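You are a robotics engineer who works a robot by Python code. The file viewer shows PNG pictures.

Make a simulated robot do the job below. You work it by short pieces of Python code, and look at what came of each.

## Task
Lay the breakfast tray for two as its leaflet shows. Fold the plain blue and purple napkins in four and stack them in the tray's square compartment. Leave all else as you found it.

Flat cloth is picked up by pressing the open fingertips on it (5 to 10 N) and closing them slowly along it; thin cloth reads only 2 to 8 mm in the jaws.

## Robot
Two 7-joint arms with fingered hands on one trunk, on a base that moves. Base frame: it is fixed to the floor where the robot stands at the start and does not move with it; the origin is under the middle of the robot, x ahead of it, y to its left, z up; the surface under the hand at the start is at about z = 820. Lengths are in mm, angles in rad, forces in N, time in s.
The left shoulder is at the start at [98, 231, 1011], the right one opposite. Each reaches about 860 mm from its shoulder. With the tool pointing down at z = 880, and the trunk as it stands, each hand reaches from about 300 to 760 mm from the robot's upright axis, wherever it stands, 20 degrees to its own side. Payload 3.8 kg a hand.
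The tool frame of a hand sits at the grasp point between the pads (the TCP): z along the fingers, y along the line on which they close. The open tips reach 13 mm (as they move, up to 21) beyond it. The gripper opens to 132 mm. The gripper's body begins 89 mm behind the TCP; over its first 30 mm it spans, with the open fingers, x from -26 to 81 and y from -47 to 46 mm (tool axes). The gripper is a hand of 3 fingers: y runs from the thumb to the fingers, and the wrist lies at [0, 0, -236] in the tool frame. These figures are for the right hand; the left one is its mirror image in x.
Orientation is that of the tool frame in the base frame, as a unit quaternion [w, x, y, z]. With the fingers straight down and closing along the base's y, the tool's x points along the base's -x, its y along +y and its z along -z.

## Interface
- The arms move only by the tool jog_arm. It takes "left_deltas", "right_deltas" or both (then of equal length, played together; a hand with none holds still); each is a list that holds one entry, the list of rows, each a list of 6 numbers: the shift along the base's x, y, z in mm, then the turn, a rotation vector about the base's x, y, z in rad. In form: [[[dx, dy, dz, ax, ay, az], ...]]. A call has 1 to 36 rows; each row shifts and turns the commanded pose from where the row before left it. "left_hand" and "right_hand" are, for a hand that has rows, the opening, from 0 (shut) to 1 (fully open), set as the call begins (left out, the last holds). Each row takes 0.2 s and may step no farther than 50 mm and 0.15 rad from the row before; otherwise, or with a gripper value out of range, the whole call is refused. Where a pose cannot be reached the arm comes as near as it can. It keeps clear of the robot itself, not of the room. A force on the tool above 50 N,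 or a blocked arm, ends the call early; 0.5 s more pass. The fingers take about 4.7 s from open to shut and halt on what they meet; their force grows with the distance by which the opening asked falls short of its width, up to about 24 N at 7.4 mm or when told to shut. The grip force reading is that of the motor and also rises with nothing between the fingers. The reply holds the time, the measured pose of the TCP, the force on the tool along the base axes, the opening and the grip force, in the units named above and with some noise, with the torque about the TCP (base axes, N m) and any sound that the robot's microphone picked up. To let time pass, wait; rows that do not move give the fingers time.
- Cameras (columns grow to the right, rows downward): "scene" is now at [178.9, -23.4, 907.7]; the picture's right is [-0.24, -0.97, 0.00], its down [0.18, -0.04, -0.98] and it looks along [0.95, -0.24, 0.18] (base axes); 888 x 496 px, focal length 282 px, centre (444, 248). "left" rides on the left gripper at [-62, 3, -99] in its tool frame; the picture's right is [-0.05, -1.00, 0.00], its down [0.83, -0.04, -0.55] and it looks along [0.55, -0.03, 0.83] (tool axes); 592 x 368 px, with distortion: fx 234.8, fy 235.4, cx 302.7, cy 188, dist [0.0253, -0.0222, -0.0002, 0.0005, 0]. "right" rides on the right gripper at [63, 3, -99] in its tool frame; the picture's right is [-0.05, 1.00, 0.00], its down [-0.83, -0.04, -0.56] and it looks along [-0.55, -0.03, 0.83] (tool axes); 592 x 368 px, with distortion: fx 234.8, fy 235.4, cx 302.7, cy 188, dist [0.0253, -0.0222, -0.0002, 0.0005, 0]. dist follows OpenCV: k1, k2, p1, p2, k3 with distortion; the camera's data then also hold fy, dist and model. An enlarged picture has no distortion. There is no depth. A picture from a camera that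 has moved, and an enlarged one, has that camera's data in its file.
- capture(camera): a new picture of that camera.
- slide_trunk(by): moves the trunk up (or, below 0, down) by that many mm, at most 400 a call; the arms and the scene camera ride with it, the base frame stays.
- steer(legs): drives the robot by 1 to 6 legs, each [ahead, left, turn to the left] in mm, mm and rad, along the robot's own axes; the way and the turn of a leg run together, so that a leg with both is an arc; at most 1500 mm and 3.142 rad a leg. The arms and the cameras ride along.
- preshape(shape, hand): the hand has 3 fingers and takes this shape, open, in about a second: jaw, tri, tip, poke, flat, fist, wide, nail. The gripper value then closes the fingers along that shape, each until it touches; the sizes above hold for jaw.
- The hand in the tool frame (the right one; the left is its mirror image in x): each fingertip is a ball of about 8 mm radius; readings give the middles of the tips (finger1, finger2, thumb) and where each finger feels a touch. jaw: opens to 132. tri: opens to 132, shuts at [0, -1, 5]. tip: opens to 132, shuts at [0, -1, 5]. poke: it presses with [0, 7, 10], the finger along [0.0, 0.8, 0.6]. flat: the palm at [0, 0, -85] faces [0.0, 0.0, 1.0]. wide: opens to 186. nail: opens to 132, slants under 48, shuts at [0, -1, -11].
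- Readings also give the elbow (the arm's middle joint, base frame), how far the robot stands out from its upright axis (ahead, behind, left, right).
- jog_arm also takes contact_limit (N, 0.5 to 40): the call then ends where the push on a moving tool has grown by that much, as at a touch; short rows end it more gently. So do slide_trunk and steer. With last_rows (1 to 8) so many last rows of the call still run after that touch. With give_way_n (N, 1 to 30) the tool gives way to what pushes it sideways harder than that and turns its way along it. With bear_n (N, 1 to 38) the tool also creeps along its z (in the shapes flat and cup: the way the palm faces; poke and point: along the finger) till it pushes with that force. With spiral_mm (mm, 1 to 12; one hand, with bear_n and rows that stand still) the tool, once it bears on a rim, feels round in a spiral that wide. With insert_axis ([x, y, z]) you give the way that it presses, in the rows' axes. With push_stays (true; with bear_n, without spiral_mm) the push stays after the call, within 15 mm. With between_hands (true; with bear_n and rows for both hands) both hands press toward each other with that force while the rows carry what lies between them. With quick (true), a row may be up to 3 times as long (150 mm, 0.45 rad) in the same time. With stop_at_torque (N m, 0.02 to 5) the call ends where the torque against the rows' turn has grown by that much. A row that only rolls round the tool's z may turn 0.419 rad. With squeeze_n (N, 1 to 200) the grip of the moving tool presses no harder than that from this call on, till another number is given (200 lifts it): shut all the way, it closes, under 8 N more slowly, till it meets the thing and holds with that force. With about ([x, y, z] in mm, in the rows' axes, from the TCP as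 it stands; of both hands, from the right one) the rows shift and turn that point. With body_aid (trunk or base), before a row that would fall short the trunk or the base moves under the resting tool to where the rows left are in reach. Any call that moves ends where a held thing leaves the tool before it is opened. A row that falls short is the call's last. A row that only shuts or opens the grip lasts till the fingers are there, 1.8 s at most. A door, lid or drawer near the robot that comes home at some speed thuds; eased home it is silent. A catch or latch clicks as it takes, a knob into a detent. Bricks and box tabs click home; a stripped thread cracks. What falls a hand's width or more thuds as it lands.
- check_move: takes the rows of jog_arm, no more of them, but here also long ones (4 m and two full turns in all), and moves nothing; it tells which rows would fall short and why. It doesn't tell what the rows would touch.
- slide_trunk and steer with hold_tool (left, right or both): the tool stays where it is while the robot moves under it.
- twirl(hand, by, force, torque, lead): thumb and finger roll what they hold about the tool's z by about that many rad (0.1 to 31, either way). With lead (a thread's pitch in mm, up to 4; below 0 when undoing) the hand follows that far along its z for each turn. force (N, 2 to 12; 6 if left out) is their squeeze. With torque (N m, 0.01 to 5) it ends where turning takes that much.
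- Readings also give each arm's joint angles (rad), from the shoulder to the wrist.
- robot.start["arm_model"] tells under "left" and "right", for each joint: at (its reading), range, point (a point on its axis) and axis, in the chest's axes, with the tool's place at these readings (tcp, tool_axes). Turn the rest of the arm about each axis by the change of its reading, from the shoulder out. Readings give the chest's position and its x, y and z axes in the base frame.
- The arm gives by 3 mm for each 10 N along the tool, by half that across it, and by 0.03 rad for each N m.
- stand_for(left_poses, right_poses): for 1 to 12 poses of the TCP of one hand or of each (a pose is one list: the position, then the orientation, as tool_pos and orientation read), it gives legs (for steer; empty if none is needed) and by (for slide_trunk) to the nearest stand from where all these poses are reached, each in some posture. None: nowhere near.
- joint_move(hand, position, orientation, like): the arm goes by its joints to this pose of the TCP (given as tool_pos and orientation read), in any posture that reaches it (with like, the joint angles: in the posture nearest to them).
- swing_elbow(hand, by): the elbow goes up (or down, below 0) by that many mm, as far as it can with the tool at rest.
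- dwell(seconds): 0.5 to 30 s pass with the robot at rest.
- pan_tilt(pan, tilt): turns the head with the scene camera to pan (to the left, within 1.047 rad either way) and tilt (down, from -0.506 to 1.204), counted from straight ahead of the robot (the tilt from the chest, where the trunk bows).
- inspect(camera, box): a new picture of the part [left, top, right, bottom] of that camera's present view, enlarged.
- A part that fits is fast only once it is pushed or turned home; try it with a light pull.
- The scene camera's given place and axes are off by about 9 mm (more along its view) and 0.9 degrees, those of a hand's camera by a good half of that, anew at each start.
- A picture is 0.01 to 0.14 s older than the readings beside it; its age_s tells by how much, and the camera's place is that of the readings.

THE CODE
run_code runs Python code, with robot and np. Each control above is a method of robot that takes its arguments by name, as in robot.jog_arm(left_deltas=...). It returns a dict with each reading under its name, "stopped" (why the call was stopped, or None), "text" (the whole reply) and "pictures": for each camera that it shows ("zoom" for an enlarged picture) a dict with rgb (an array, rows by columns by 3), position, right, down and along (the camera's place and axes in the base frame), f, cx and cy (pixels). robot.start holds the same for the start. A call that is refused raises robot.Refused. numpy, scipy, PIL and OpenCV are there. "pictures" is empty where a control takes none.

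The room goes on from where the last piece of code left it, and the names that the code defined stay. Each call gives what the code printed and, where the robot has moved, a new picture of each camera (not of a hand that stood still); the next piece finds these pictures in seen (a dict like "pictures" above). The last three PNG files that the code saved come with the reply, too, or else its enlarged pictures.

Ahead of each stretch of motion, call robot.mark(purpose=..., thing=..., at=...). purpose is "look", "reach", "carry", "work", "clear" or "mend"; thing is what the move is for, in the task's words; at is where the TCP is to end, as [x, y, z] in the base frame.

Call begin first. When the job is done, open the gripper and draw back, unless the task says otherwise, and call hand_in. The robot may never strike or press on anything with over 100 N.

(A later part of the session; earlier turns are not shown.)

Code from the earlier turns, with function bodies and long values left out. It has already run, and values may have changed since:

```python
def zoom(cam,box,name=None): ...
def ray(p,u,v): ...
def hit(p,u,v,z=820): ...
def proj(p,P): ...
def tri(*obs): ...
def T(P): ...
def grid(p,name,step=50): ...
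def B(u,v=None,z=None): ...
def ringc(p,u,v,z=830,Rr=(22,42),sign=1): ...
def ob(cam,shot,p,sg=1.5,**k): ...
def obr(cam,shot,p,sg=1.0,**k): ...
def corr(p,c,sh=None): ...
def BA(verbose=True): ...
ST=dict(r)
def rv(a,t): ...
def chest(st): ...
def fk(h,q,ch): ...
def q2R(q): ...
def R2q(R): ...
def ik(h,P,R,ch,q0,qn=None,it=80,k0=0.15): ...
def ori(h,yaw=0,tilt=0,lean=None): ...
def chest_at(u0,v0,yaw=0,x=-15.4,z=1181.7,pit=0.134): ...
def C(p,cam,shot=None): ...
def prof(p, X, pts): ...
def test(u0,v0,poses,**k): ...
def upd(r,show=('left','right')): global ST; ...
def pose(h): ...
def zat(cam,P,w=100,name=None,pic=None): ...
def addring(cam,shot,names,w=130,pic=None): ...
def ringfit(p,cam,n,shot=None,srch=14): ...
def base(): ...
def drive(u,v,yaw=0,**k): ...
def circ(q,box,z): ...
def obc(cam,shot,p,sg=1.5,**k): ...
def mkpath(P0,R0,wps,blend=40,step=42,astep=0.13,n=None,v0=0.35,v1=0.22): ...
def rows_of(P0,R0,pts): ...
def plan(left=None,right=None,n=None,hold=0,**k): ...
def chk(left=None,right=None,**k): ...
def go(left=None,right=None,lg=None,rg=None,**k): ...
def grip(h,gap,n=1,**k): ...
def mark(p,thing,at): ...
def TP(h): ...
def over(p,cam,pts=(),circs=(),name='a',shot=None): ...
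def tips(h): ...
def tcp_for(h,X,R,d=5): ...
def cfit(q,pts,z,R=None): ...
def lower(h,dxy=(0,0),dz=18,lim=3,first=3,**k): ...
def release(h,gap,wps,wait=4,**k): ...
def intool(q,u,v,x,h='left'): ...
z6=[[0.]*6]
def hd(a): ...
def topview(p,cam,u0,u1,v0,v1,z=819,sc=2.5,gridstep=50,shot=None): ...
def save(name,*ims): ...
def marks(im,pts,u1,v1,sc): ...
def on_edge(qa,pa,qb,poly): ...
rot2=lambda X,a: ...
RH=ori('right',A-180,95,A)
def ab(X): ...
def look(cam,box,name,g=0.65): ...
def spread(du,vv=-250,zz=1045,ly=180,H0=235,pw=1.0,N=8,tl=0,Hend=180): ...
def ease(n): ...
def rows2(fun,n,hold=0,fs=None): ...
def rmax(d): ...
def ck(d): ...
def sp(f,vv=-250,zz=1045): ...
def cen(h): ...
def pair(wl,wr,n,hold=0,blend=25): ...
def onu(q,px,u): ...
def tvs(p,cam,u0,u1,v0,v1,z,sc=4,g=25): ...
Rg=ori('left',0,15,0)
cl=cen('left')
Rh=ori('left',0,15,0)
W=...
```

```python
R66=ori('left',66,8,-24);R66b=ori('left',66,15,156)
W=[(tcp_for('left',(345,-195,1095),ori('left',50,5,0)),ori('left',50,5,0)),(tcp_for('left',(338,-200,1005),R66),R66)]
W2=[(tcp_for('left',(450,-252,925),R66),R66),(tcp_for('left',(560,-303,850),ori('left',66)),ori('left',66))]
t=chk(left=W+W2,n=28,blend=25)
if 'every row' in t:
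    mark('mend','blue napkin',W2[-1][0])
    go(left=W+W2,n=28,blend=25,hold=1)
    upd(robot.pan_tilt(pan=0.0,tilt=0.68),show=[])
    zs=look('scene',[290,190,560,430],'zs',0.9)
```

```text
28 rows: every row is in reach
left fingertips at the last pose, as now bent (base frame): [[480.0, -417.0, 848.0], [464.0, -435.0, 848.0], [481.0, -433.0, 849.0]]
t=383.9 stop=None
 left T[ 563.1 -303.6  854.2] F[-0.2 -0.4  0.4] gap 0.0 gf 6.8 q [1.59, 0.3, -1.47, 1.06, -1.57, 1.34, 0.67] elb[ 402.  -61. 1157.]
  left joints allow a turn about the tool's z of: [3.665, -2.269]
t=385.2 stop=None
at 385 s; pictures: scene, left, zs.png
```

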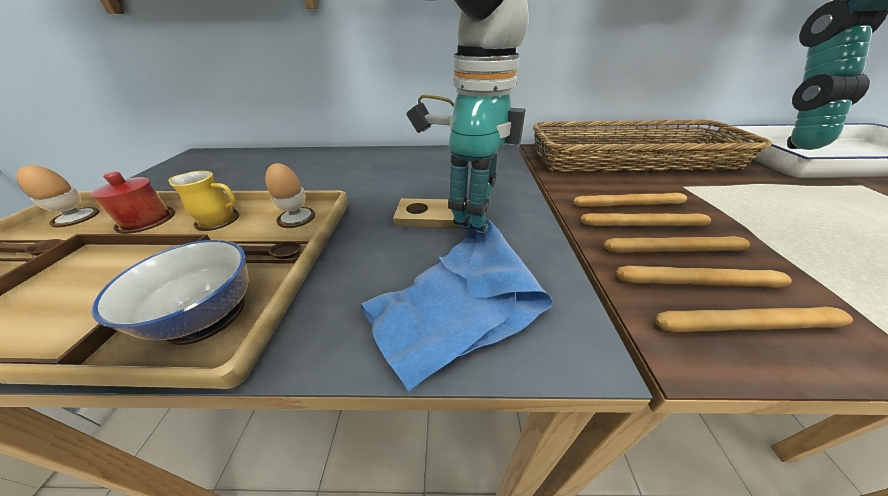

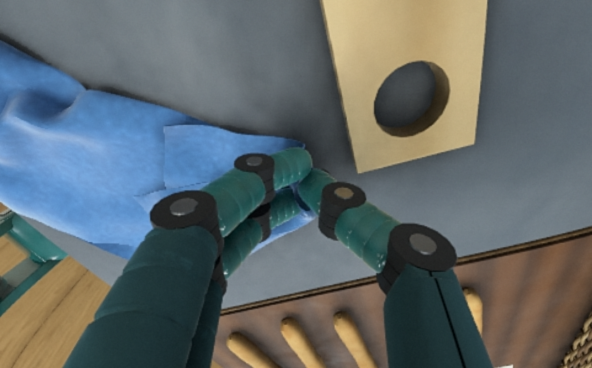

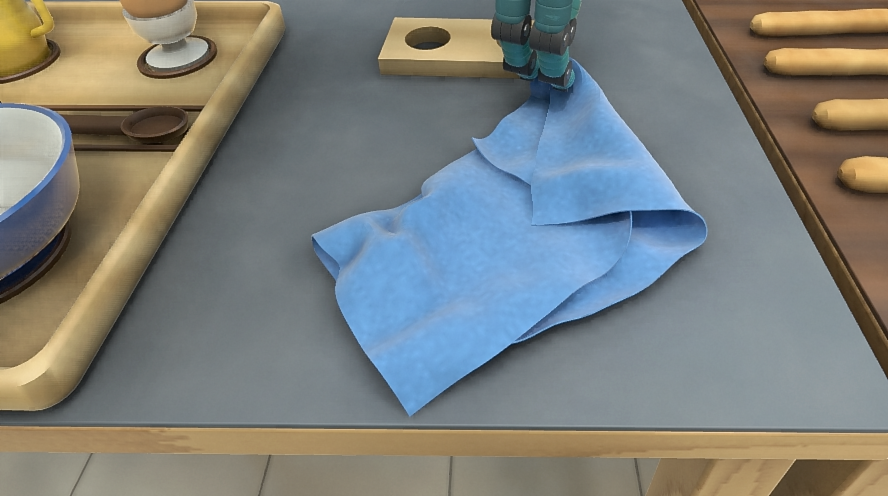

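```python
z1=look('scene',[350,260,450,340],'z1',0.9)
z2=look('scene',[430,215,560,320],'z2',0.9)
save('tv',topview(zs,'scene',346,606,-400,-150,z=820,sc=3.5))
```

```text
at 385 s; pictures: z1.png, z2.png, tv.png
```

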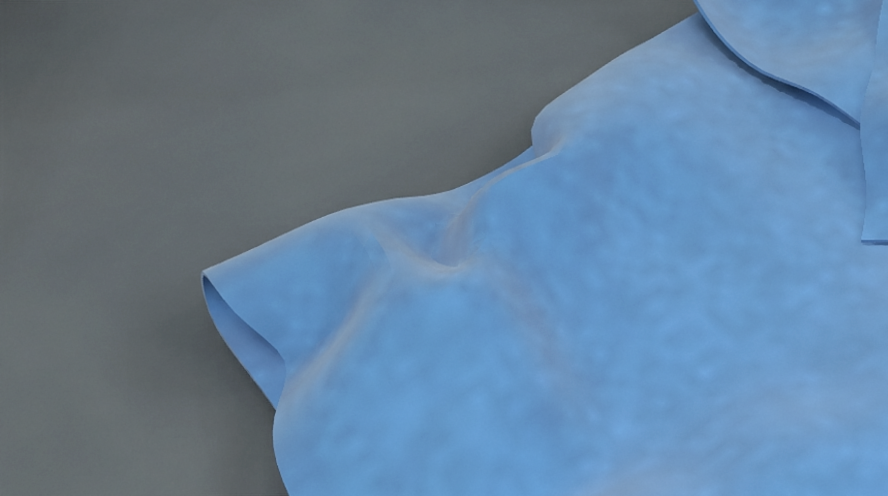

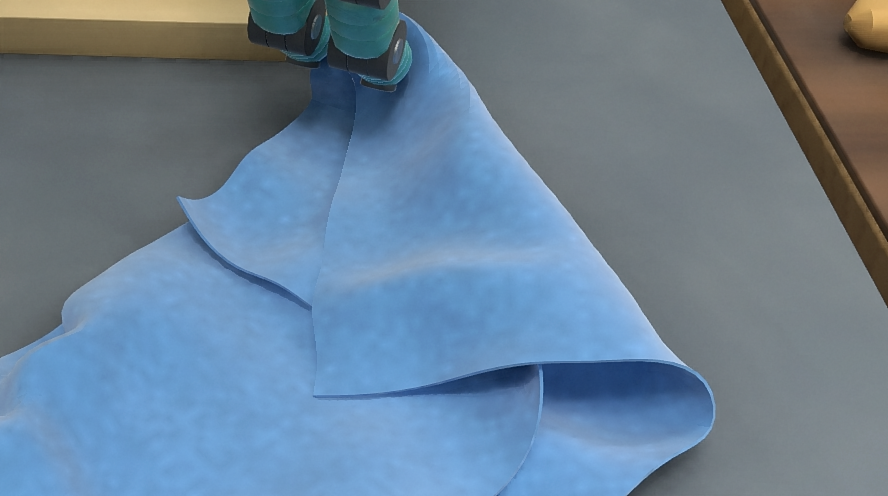

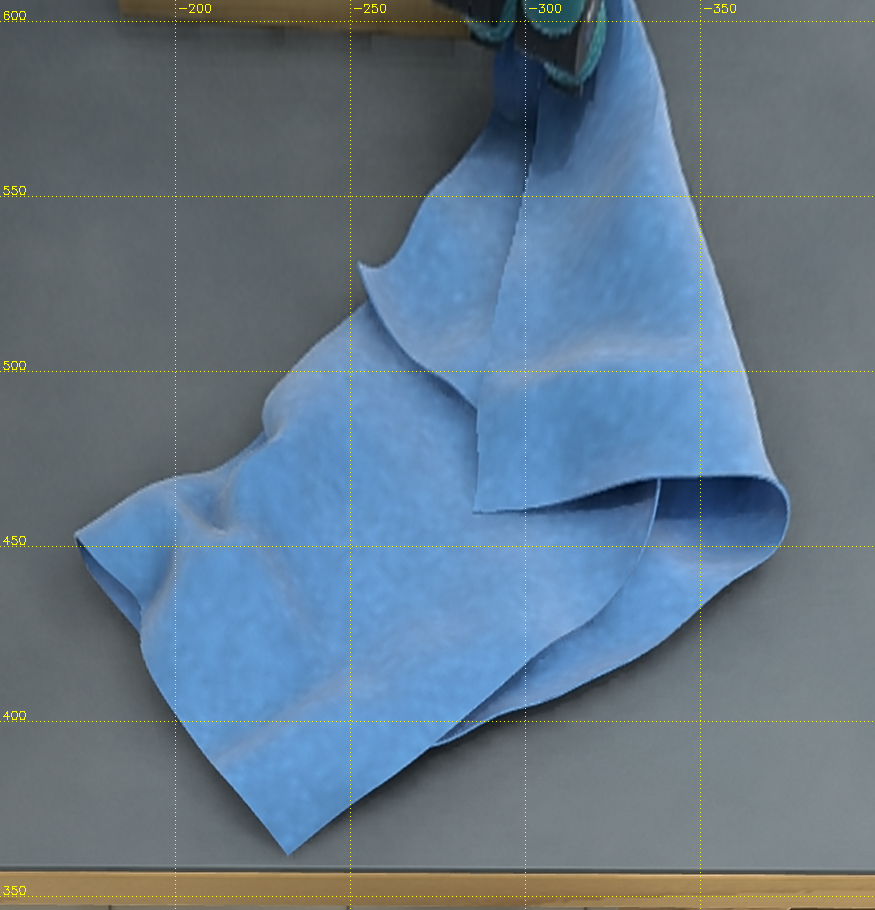

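```python
Rz=ori('left',0)
W=[(tcp_for('left',(575,-270,925),ori('left',45)),ori('left',45)),(tcp_for('left',(597,-165,935),Rz),Rz)]
Rr=ori('right',-45)
Wr=[(tcp_for('right',(400,-360,990),ori('right',-60)),ori('right',-60))]
t=chk(left=W,right=Wr,n=14)
if 'every row' in t:
    mark('mend','blue napkin',W[-1][0])
    go(left=W,right=Wr,n=14,hold=1,rg=38)
    zs=look('scene',[290,150,560,420],'zs',0.9)
    save('tv',topview(zs,'scene',346,606,-400,-120,z=820,sc=3))
```

```text
14 rows: every row is in reach
left fingertips at the last pose, as now bent (base frame): [[553.0, -305.0, 934.0], [530.0, -298.0, 934.0], [539.0, -312.0, 935.0]]
right fingertips at the last pose, as now bent (base frame): [[277.0, -468.0, 995.0], [271.0, -445.0, 995.0], [331.0, -440.0, 996.0]]
t=388.4 stop=None
 left T[ 597.2 -168.6  940. ] F[ 0.3 -0.1  0. ] gap 0.0 gf 7.0 q [1.63, 0.68, -1.39, 1.28, -1.5, 1.46, -0.63] elb[ 397.   53. 1206.]
 right T[ 399.3 -364.4 1000.3] F[-0.5 -0.6  0.7] gap 38.5 gf 0.1 q [2.26, 0.93, -1.99, 2.15, -1.16, 1.0, 0.86] elb[ 325. -609. 1389.]
  left joints allow a turn about the tool's z of: [2.269, -3.665] | right joints allow a turn about the tool's z of: [2.618, -4.014]
at 388 s; pictures: scene, right, left, zs.png, tv.png
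```

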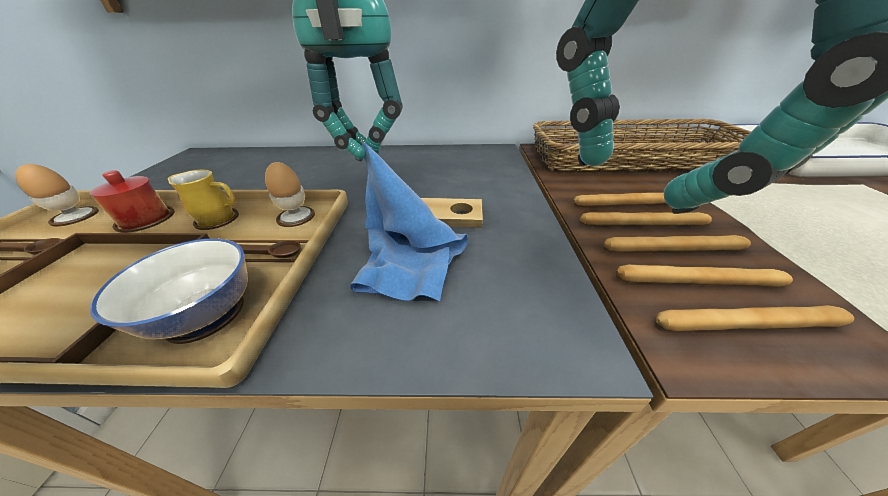

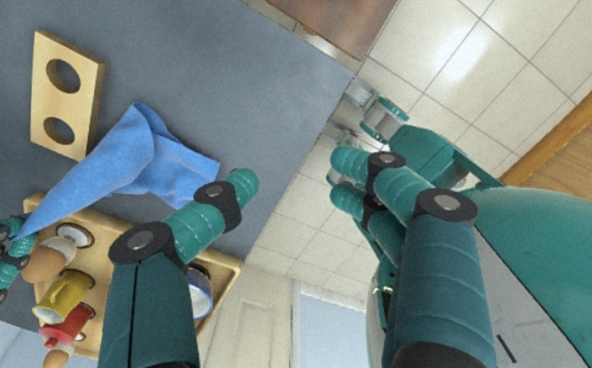

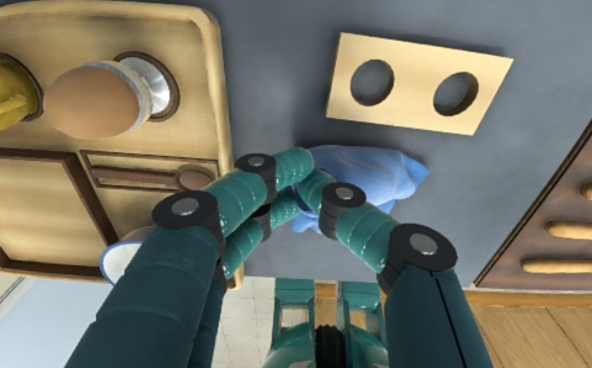

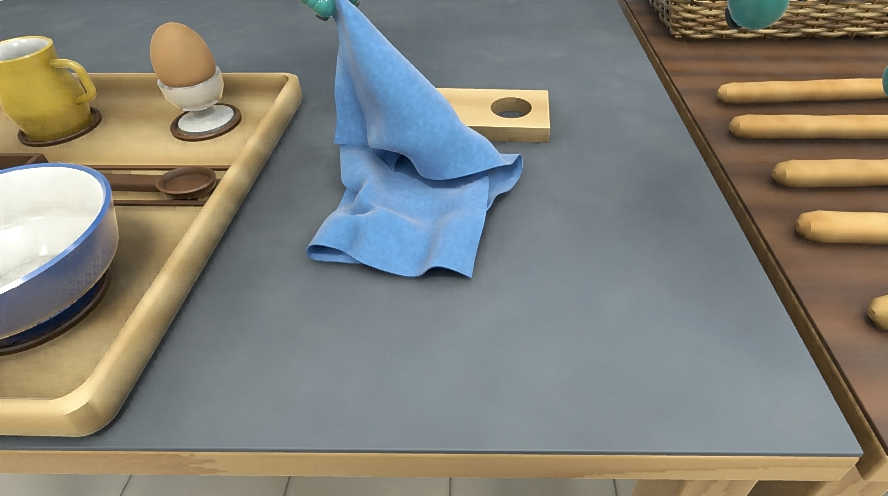

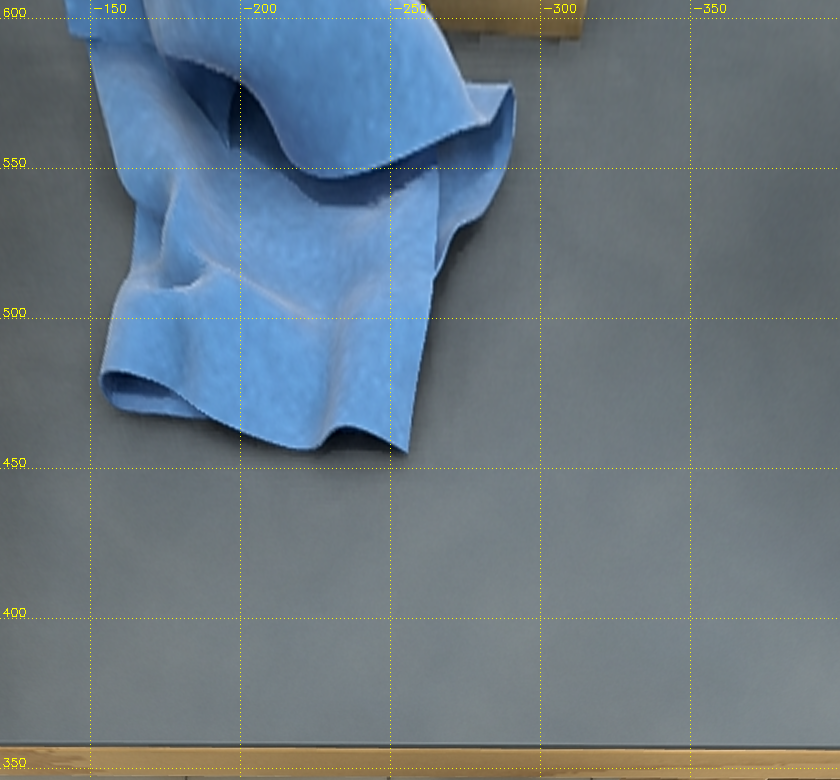

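```python
Rl=ori('left',0,14,180)
Rr=rv(hd(-8),np.radians(-5))@ori('right',-8,20,-8)
print(T(Rr@np.array([0,-25,0.])))
W=[(tcp_for('left',(597,-165,935),Rl),Rl)]
Wr=[(tcp_for('right',(440,-220,935),ori('right',-25,12,-8)),ori('right',-25,12,-8)),(tcp_for('right',(478,-167,870),Rr),Rr)]
t=chk(left=W,right=Wr+[(tcp_for('right',(484,-167,831),Rr),Rr)],n=12)
if 'every row' in t:
    mark('reach','blue napkin',(484,-167,840))
    go(left=W,right=Wr,n=12,rg=35)
    pr=robot.capture(camera='right')['pictures']['right']
    zr=look('right',[190,60,420,300],'zr',0.9)
    print(T(tips('right')))
    save('tv',tvs(pr,'right',431,561,-270,-120,824,5,25))
```

```text
[ 3.5 24.7 -2.1]
12 rows: every row is in reach
left fingertips at the last pose, as now bent (base frame): [[552.0, -306.0, 931.0], [530.0, -297.0, 937.0], [538.0, -312.0, 935.0]]
right fingertips at the last pose, as now bent (base frame): [[432.0, -308.0, 843.0], [411.0, -300.0, 835.0], [441.0, -253.0, 835.0]]
t=391.2 stop=None
 left T[ 598.2 -168.3  940.5] F[ 1.4  0.2 -0.3] gap 0.0 gf 7.3 q [1.64, 0.49, -1.37, 0.84, -1.35, 1.68, -0.9] elb[ 406.   -6. 1193.]
 right T[ 476.5 -168.4  880.5] F[-0.5 -0.1  0.1] gap 34.3 gf 0.0 q [2.1, 0.11, -1.97, 1.52, -1.51, 1.03, 0.36] elb[ 367. -371. 1286.]
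  left joints allow a turn about the tool's z of: [2.094, -4.014] | right joints allow a turn about the tool's z of: [2.618, -3.316]
[[ 484.9 -192.3  875.7]
 [ 462.3 -190.1  867.7]
 [ 480.6 -140.3  868.6]]
at 391 s; pictures: scene, right, left, zr.png, tv.png
```

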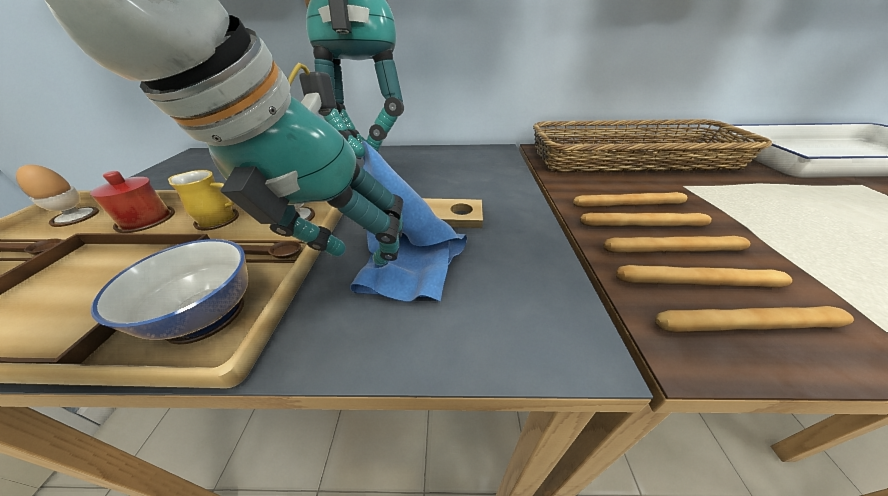

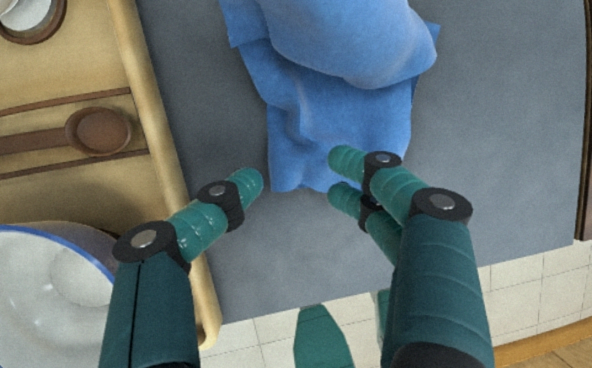

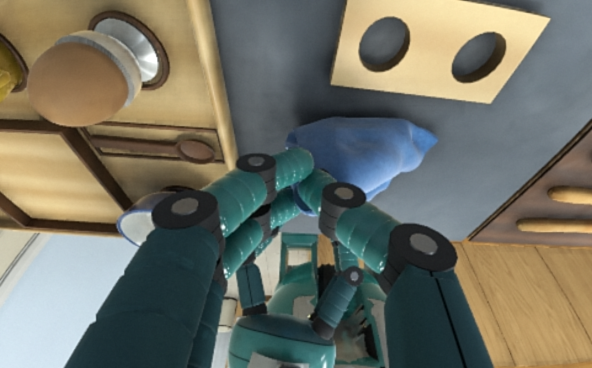

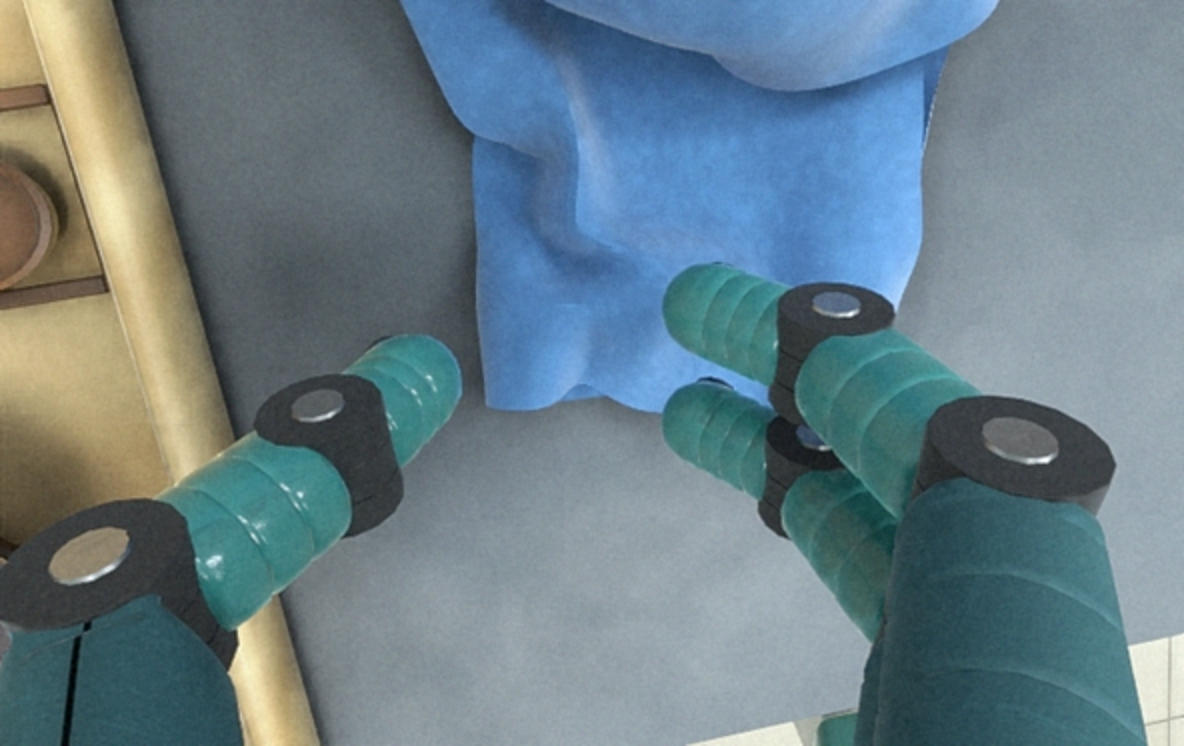

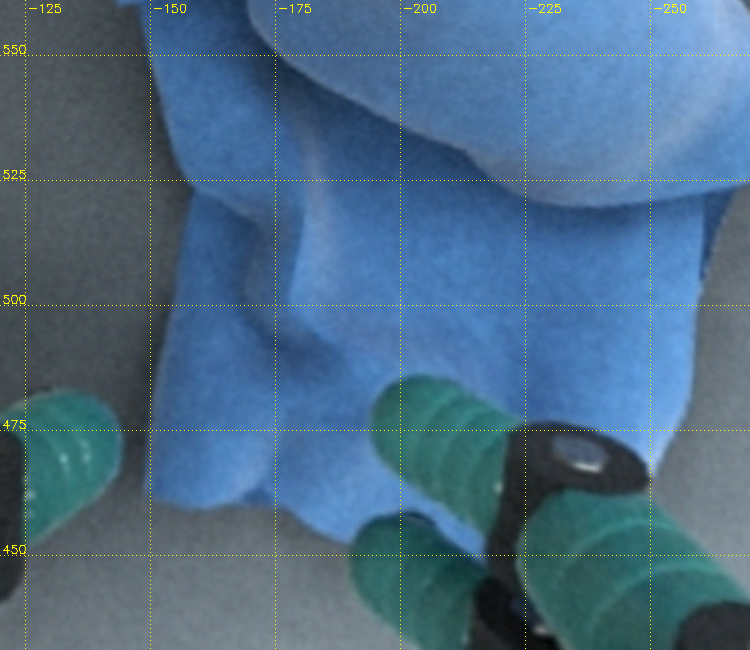

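```python
P=tcp_for('right',(488,-163,832.5),Rr)
go(right=[(P,Rr)],n=5,rg=25)
upd(robot.jog_arm(right_deltas=[z6*3],bear_n=2.5),show=['right'])
print(T(tips('right')))
zr=look('right',[210,90,400,240],'zr',0.9)
```

```text
t=392.6 stop=None
 right T[ 487.6 -165.1  842.6] F[-0.1 -0.4  0.8] gap 24.6 gf 0.1 q [2.02, 0.04, -2.02, 1.42, -1.56, 1.0, 0.36] elb[ 370. -361. 1254.]
  right joints allow a turn about the tool's z of: [2.618, -3.316]
t=393.6 stop=None
 right T[ 488.9 -164.9  841.4] F[-0.1 -0.3  1. ] gap 24.6 gf 0.1 q [2.02, 0.04, -2.02, 1.42, -1.56, 1.0, 0.35] elb[ 370. -362. 1253.]
  left_mean force: [1.43, -0.33, -0.48] | right_mean force: [-0.06, -0.28, 0.66] | right joints allow a turn about the tool's z of: [2.618, -3.316]
[[ 498.  -184.4  837.2]
 [ 475.4 -181.8  827.8]
 [ 492.8 -142.5  830. ]]
at 394 s; pictures: scene, right, zr.png
```

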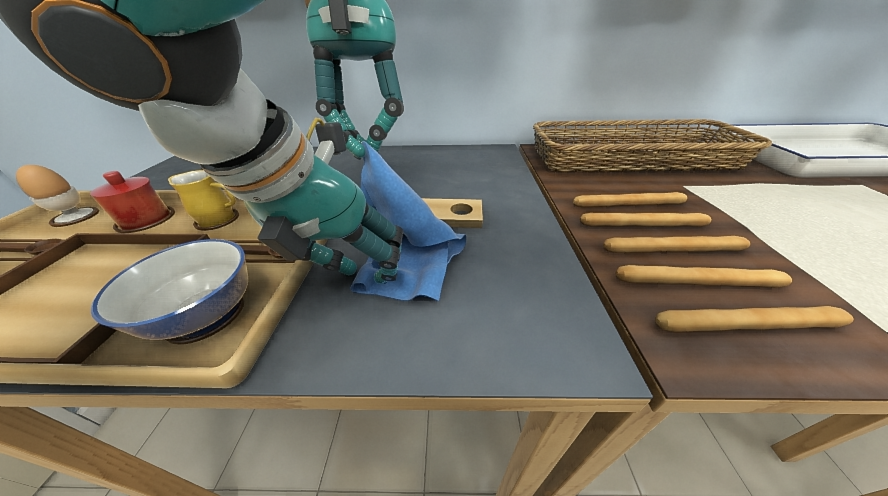

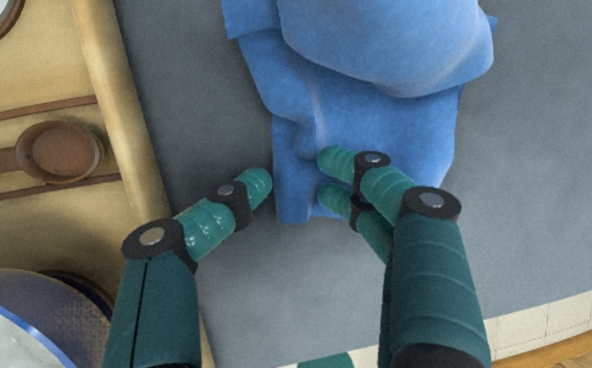

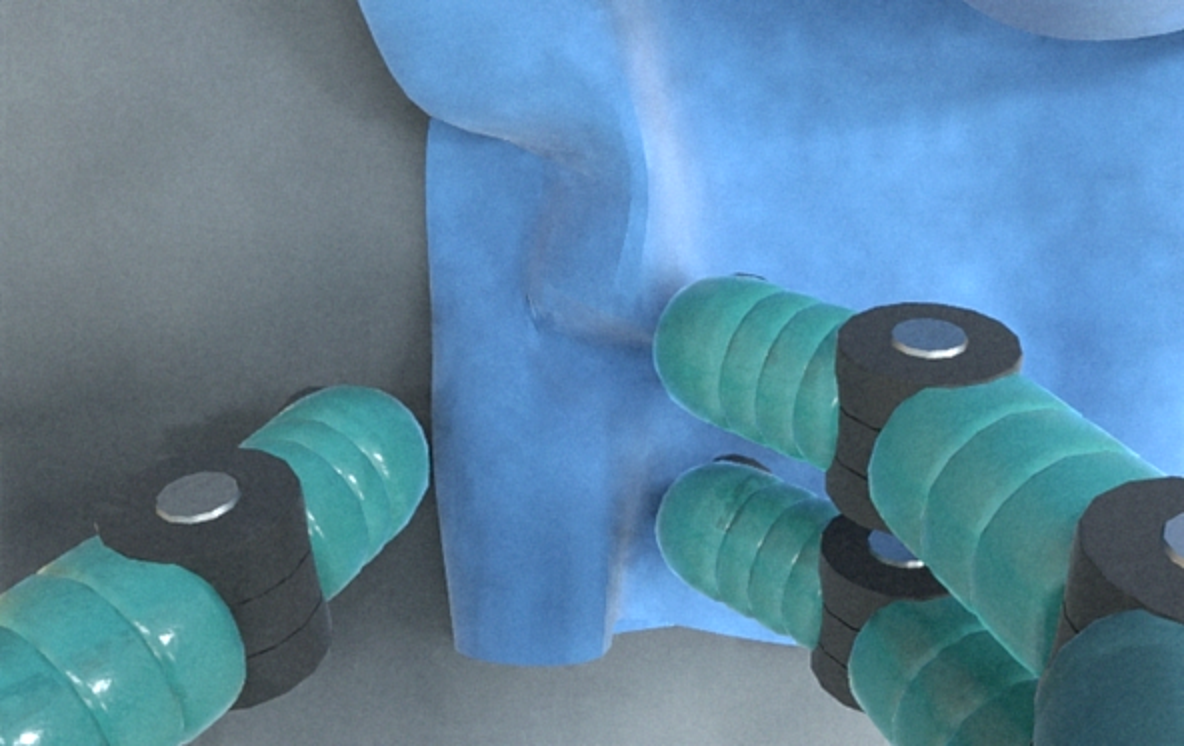

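```python
upd(robot.jog_arm(right_deltas=[z6*6],bear_n=2.5,right_hand=0,squeeze_n=7),show=['right'])
print(ST['right_fingertips'])
zr=look('right',[210,90,400,240],'zr',0.9)
zs=look('scene',[330,240,420,310],'zs',0.9)
```

```text
t=396.7 stop=None
 right T[ 488.3 -165.4  841.9] F[ 0.2 -1.   3. ] gap 0.0 gf 7.1 q [2.02, 0.05, -2.02, 1.42, -1.56, 1.0, 0.35] elb[ 370. -362. 1253.]
  left_mean force: [1.54, -0.24, -0.54] | right_mean force: [-0.14, -0.61, 2.93] | right_touch: [-, [-15.9, 3.8, 15.1], -] | right joints allow a turn about the tool's z of: [2.618, -3.316]
[[12.2, 0.7, 5.5], [-12.9, 4.9, 6.1], [0.5, -4.7, 5.0]]
at 397 s; pictures: scene, right, zr.png, zs.png
```

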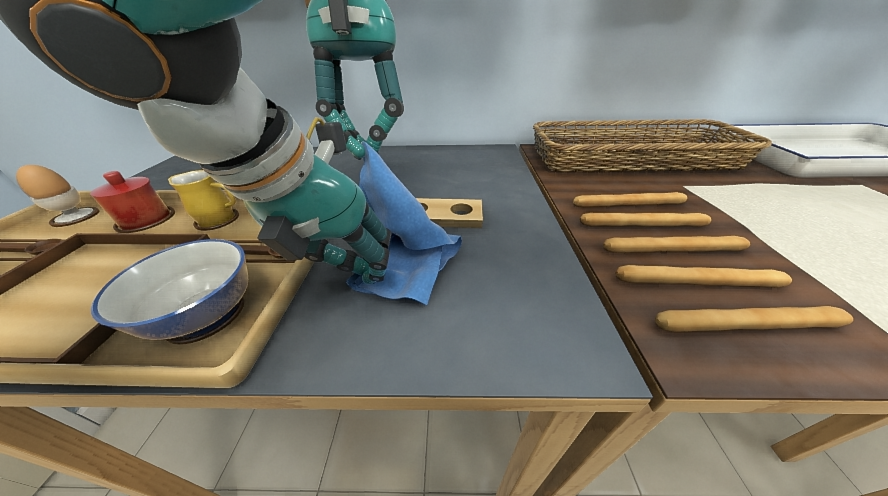

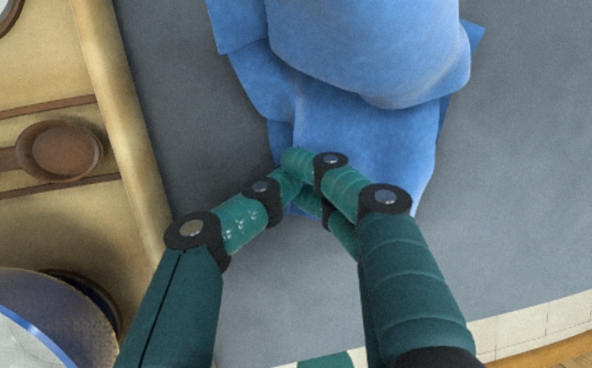

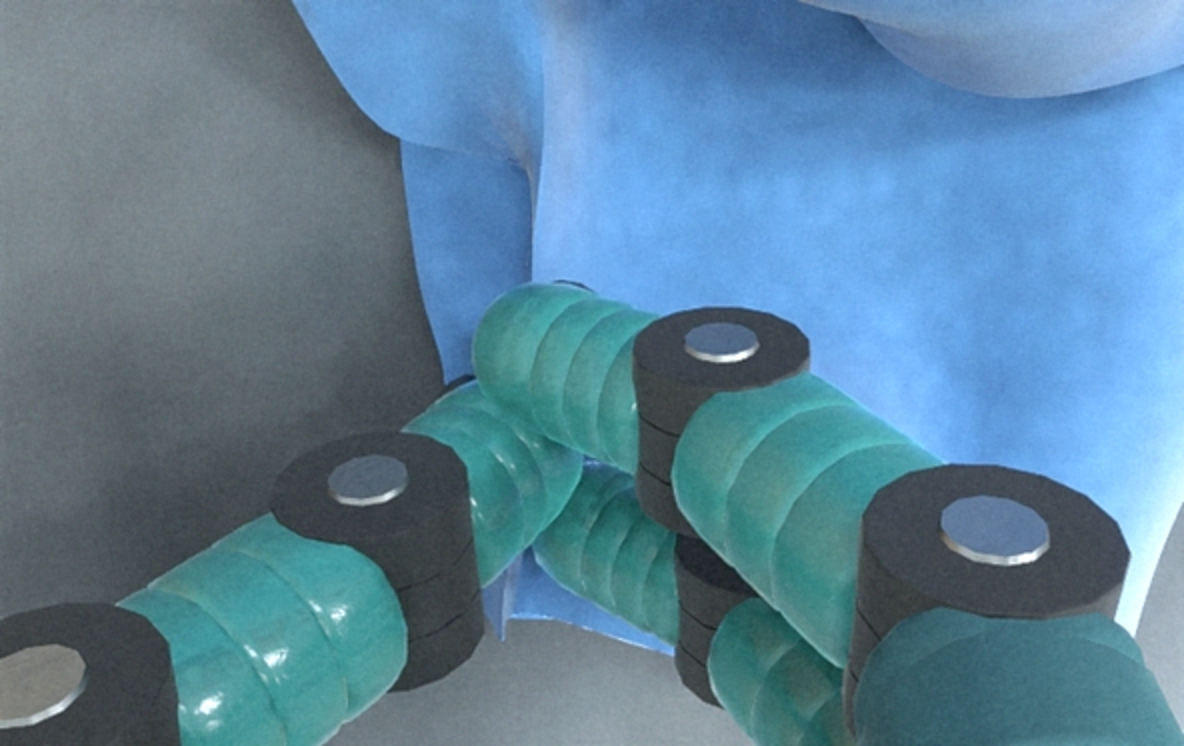

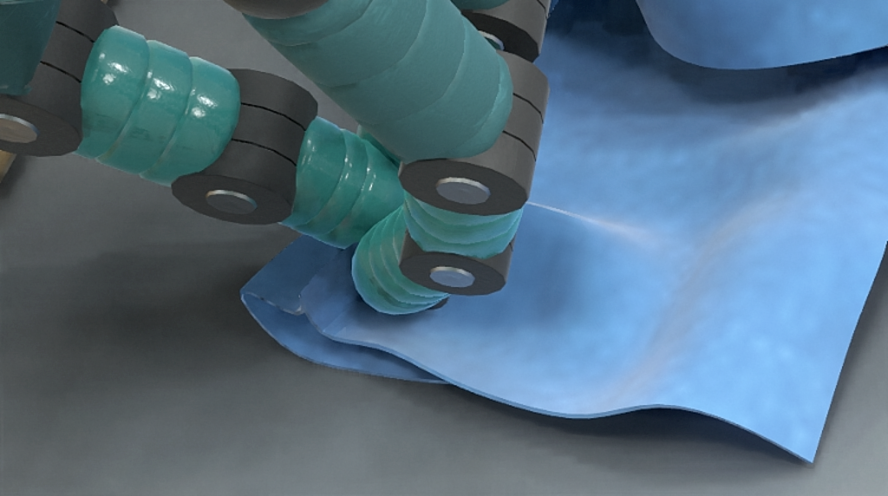

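```python
cr=cen('right')
mark('mend','blue napkin',(440,-305,1010))
go(right=[(tcp_for('right',cr+[-8,0,35],Rr),Rr)],rg=45,n=5)
RLh=ori('left',110,20,-27)
W=[(tcp_for('left',(570,-170,1080),ori('left',45,5,0)),ori('left',45,5,0)),(np.array([540,-185,1215.]),RLh)]
Wr=[(tcp_for('right',(425,-260,940),ori('right',-55,40,30)),ori('right',-55,40,30)),(np.array([440,-320,1005.]),RH)]
t=chk(left=W,right=Wr,n=20)
if 'every row' in t:
    go(left=W,right=Wr,n=20,hold=3,rg=56)
```

```text
t=398.0 stop=None
 right T[ 480.5 -164.6  875.7] F[0.3 0.1 0.2] gap 43.6 gf 0.0 q [2.08, 0.09, -1.97, 1.49, -1.52, 1.03, 0.36] elb[ 368. -368. 1279.]
  right joints allow a turn about the tool's z of: [2.618, -3.316]
25 rows: every row is in reach
left fingertips at the last pose, as now bent (base frame): [[480.0, -298.0, 1206.0], [479.0, -322.0, 1211.0], [489.0, -309.0, 1212.0]]
right fingertips at the last pose, as now bent (base frame): [[336.0, -388.0, 993.0], [333.0, -390.0, 1017.0], [376.0, -434.0, 1005.0]]
t=403.7 stop=None
 left T[ 540.4 -185.7 1214.9] F[-1.9 -1.3  0.3] gap 0.0 gf 7.1 q [2.05, 0.99, -1.25, 1.64, -1.31, 1.54, 1.51] elb[ 336.  105. 1355.]
 right T[ 439.5 -319.7 1004.4] F[-0.3 -0.7  0.1] gap 55.2 gf 0.1 q [0.28, 0.97, -0.66, 2.26, -2.75, -0.03, 2.0] elb[ 135. -759.  988.]
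  left_mean force: [-2.28, -0.69, 0.35] | right_mean force: [-0.37, -0.71, -0.08] | left joints allow a turn about the tool's z of: [4.538, -1.571] | right joints allow a turn about the tool's z of: [1.92, -5.061]
at 404 s; pictures: scene, right, left
```

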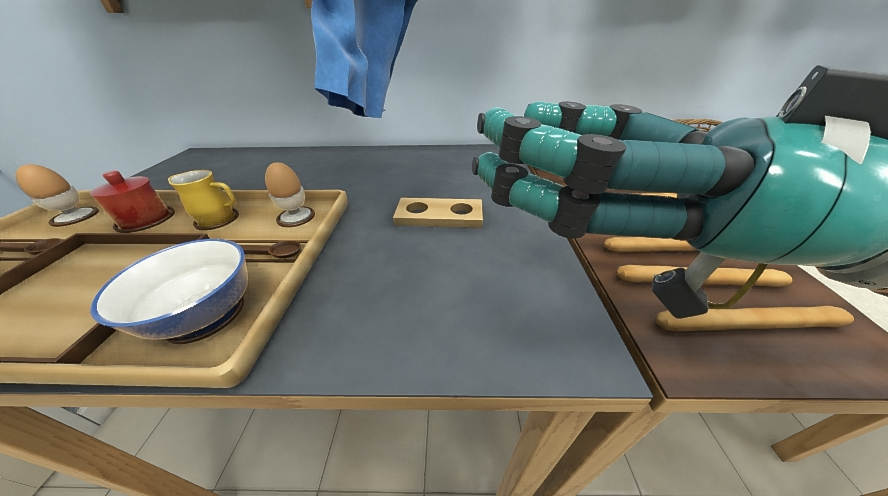

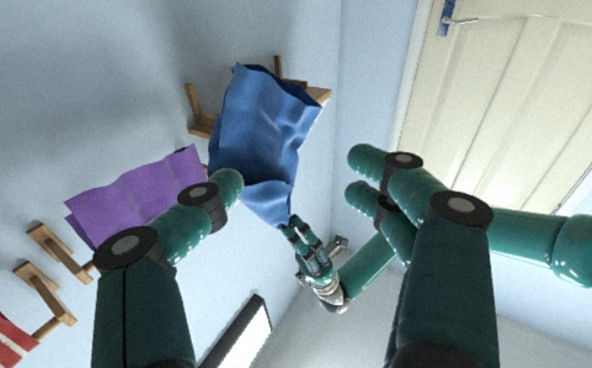

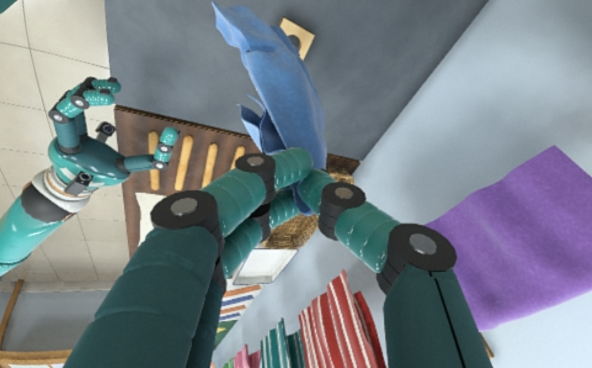

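```python
zs=look('scene',[280,0,460,130],'zs',0.8)
zr=look('right',[170,45,370,245],'zr',0.7)
zl=look('left',[180,0,360,180],'zl',0.8)
```

```text
at 404 s; pictures: zs.png, zr.png, zl.png
```

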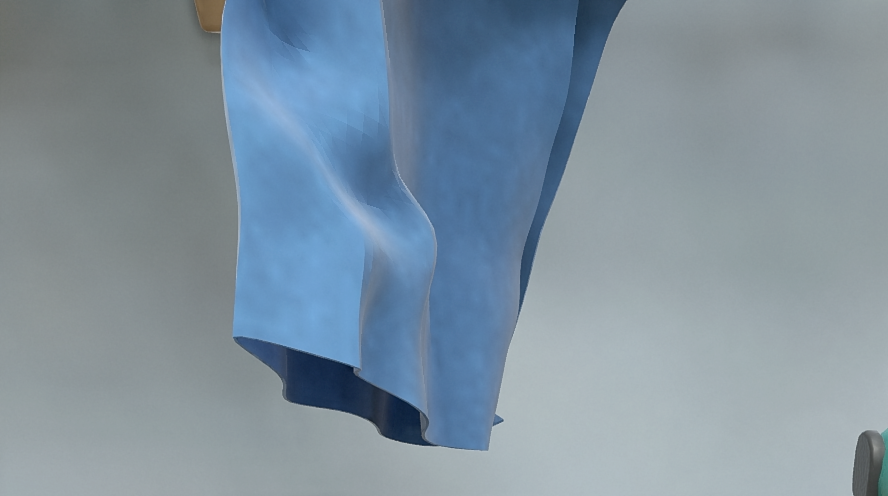

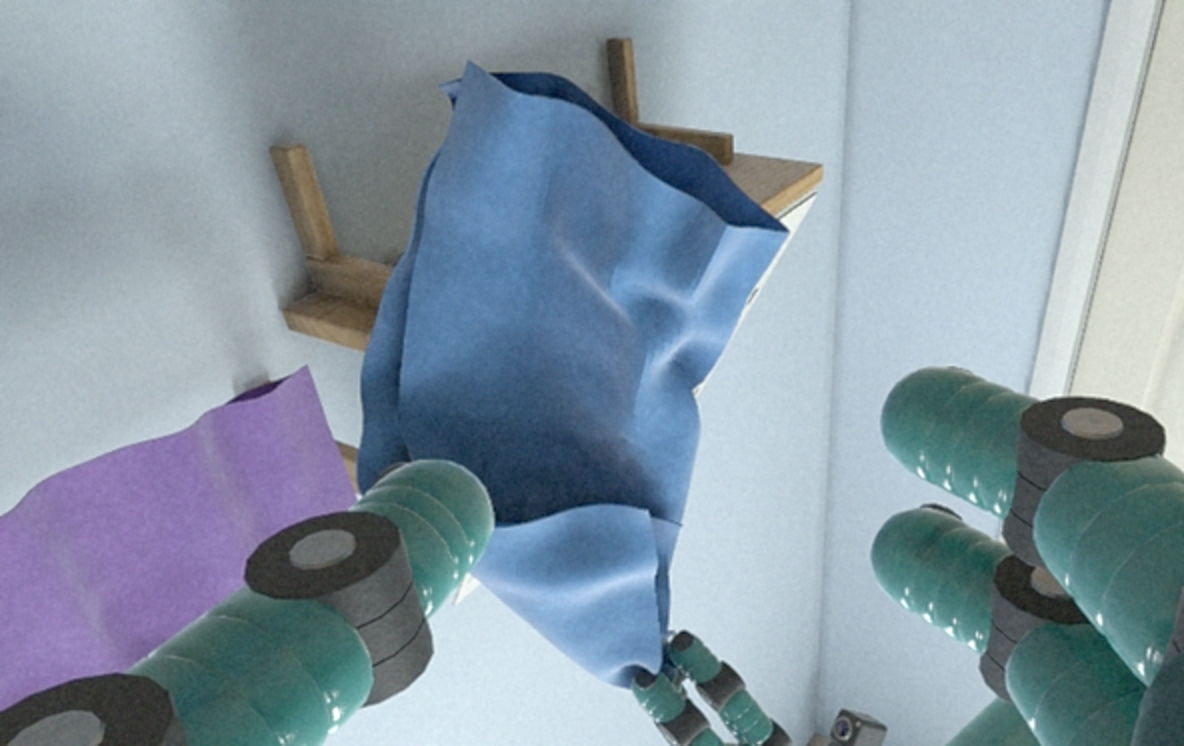

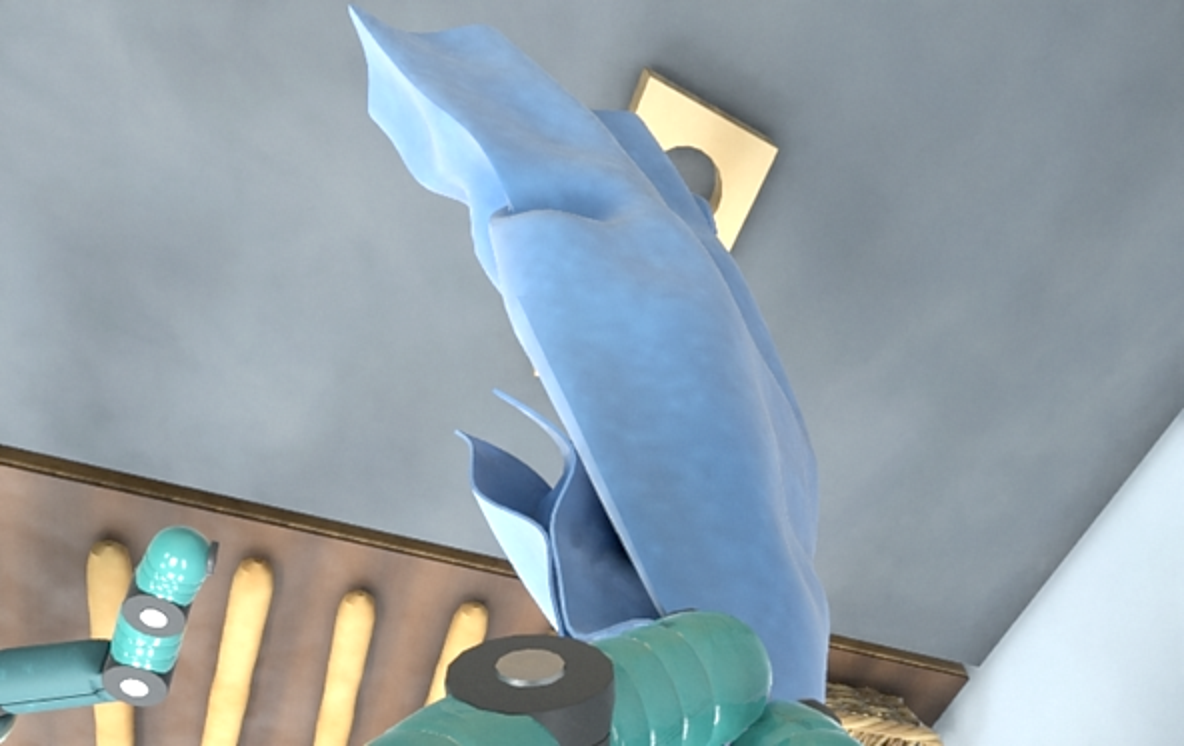

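```python
qs=C(zs,'scene');qr=C(zr,'right');ql=C(zl,'left')
qr2=dict(qr);qr2['position']=qr['position']+B(-1,1.5,-11)
for nm,a,b,c in [('fold corner',(234,338),(787,232),(350,5)),('open',(488,450),(470,62),None),('k1',(356,370),(728,222),None),('k2',(428,440),(640,150),None),('back',(285,400),(715,160),None)]:
    X,e=tri((qs,*a),(qr2,b[0]/2,b[1]/2));print(nm,T(X),e)
    if c: X,e=tri((qs,*a),(ql,c[0]/2,c[1]/2));print('  s+l',T(X),e)
print(on_edge(qs,(238,210),qr2,np.array([(787,232),(750,300),(700,390)])/2),on_edge(qs,(221,65),qr2,np.array([(787,232),(750,300),(700,390),(690,480)])/2))
print(cen('left'))
```

```text
fold corner [ 505.1 -162.7 1015. ] [1.7, 1.7]
  s+l [ 487.4 -169.8 1016.4] [0.7, 0.7]
open [ 593.8 -191.4  970.9] [0.9, 0.9]
k1 [ 513.2 -183.6 1006.9] [1.2, 1.2]
k2 [ 536.  -190.5  988. ] [1.8, 1.8]
back [ 531.1 -159.9  998.3] [1.7, 1.7]
(array([ 515. , -165.1, 1034.5]), 0.1) (array([ 528. , -164. , 1057.5]), 0.2)
[ 540.  -187.1 1209.3]
at 404 s; pictures: none, as the robot has not moved
```

```python
RLh2=ori('left',175,20,-27)
RH2=ori('right',-125,95,55);a_=np.array([np.cos(np.radians(55)),np.sin(np.radians(55)),0]);b_=np.array([a_[1],-a_[0],0])
W=[(tcp_for('left',(540,-187,1209.5),RLh2),RLh2)]
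Xc=np.array([503,-220,1026.])
Wr=[(tcp_for('right',Xc-a_*40+[0,0,18],RH2),RH2)]
t=chk(left=W,right=Wr,n=12)
if 'every row' in t:
    mark('reach','blue napkin',Xc+a_*15+[0,0,14])
    go(left=W,right=Wr,n=12,hold=4)
    zs=look('scene',[300,0,480,130],'zs',0.8)
    zr=look('right',[170,30,400,260],'zr',0.7)
    zl=look('left',[200,0,380,180],'zl',0.8)
```

```text
12 rows: every row is in reach
left fingertips at the last pose, as now bent (base frame): [[470.0, -305.0, 1205.0], [491.0, -315.0, 1213.0], [484.0, -300.0, 1208.0]]
right fingertips at the last pose, as now bent (base frame): [[379.0, -331.0, 1029.0], [377.0, -333.0, 1053.0], [425.0, -388.0, 1041.0]]
t=407.0 stop=None
 left T[ 538.1 -183.2 1214.2] F[-1.7 -1.5  0.2] gap 0.0 gf 7.1 q [2.1, 1.01, -1.33, 1.66, -1.27, 1.49, 2.63] elb[ 328.  108. 1365.]
 right T[ 472.  -258.6 1040.1] F[-0.4 -0.5  0. ] gap 55.2 gf 0.1 q [0.36, 0.63, -0.56, 2.26, -2.52, 0.32, 1.66] elb[ 166. -676.  922.]
  left_mean force: [-1.96, -1.1, 0.56] | right_mean force: [-0.45, -0.38, 0.09] | left joints allow a turn about the tool's z of: [5.585, -0.349] | right joints allow a turn about the tool's z of: [2.094, -5.061]
at 407 s; pictures: scene, right, left, zs.png, zr.png, zl.png
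```

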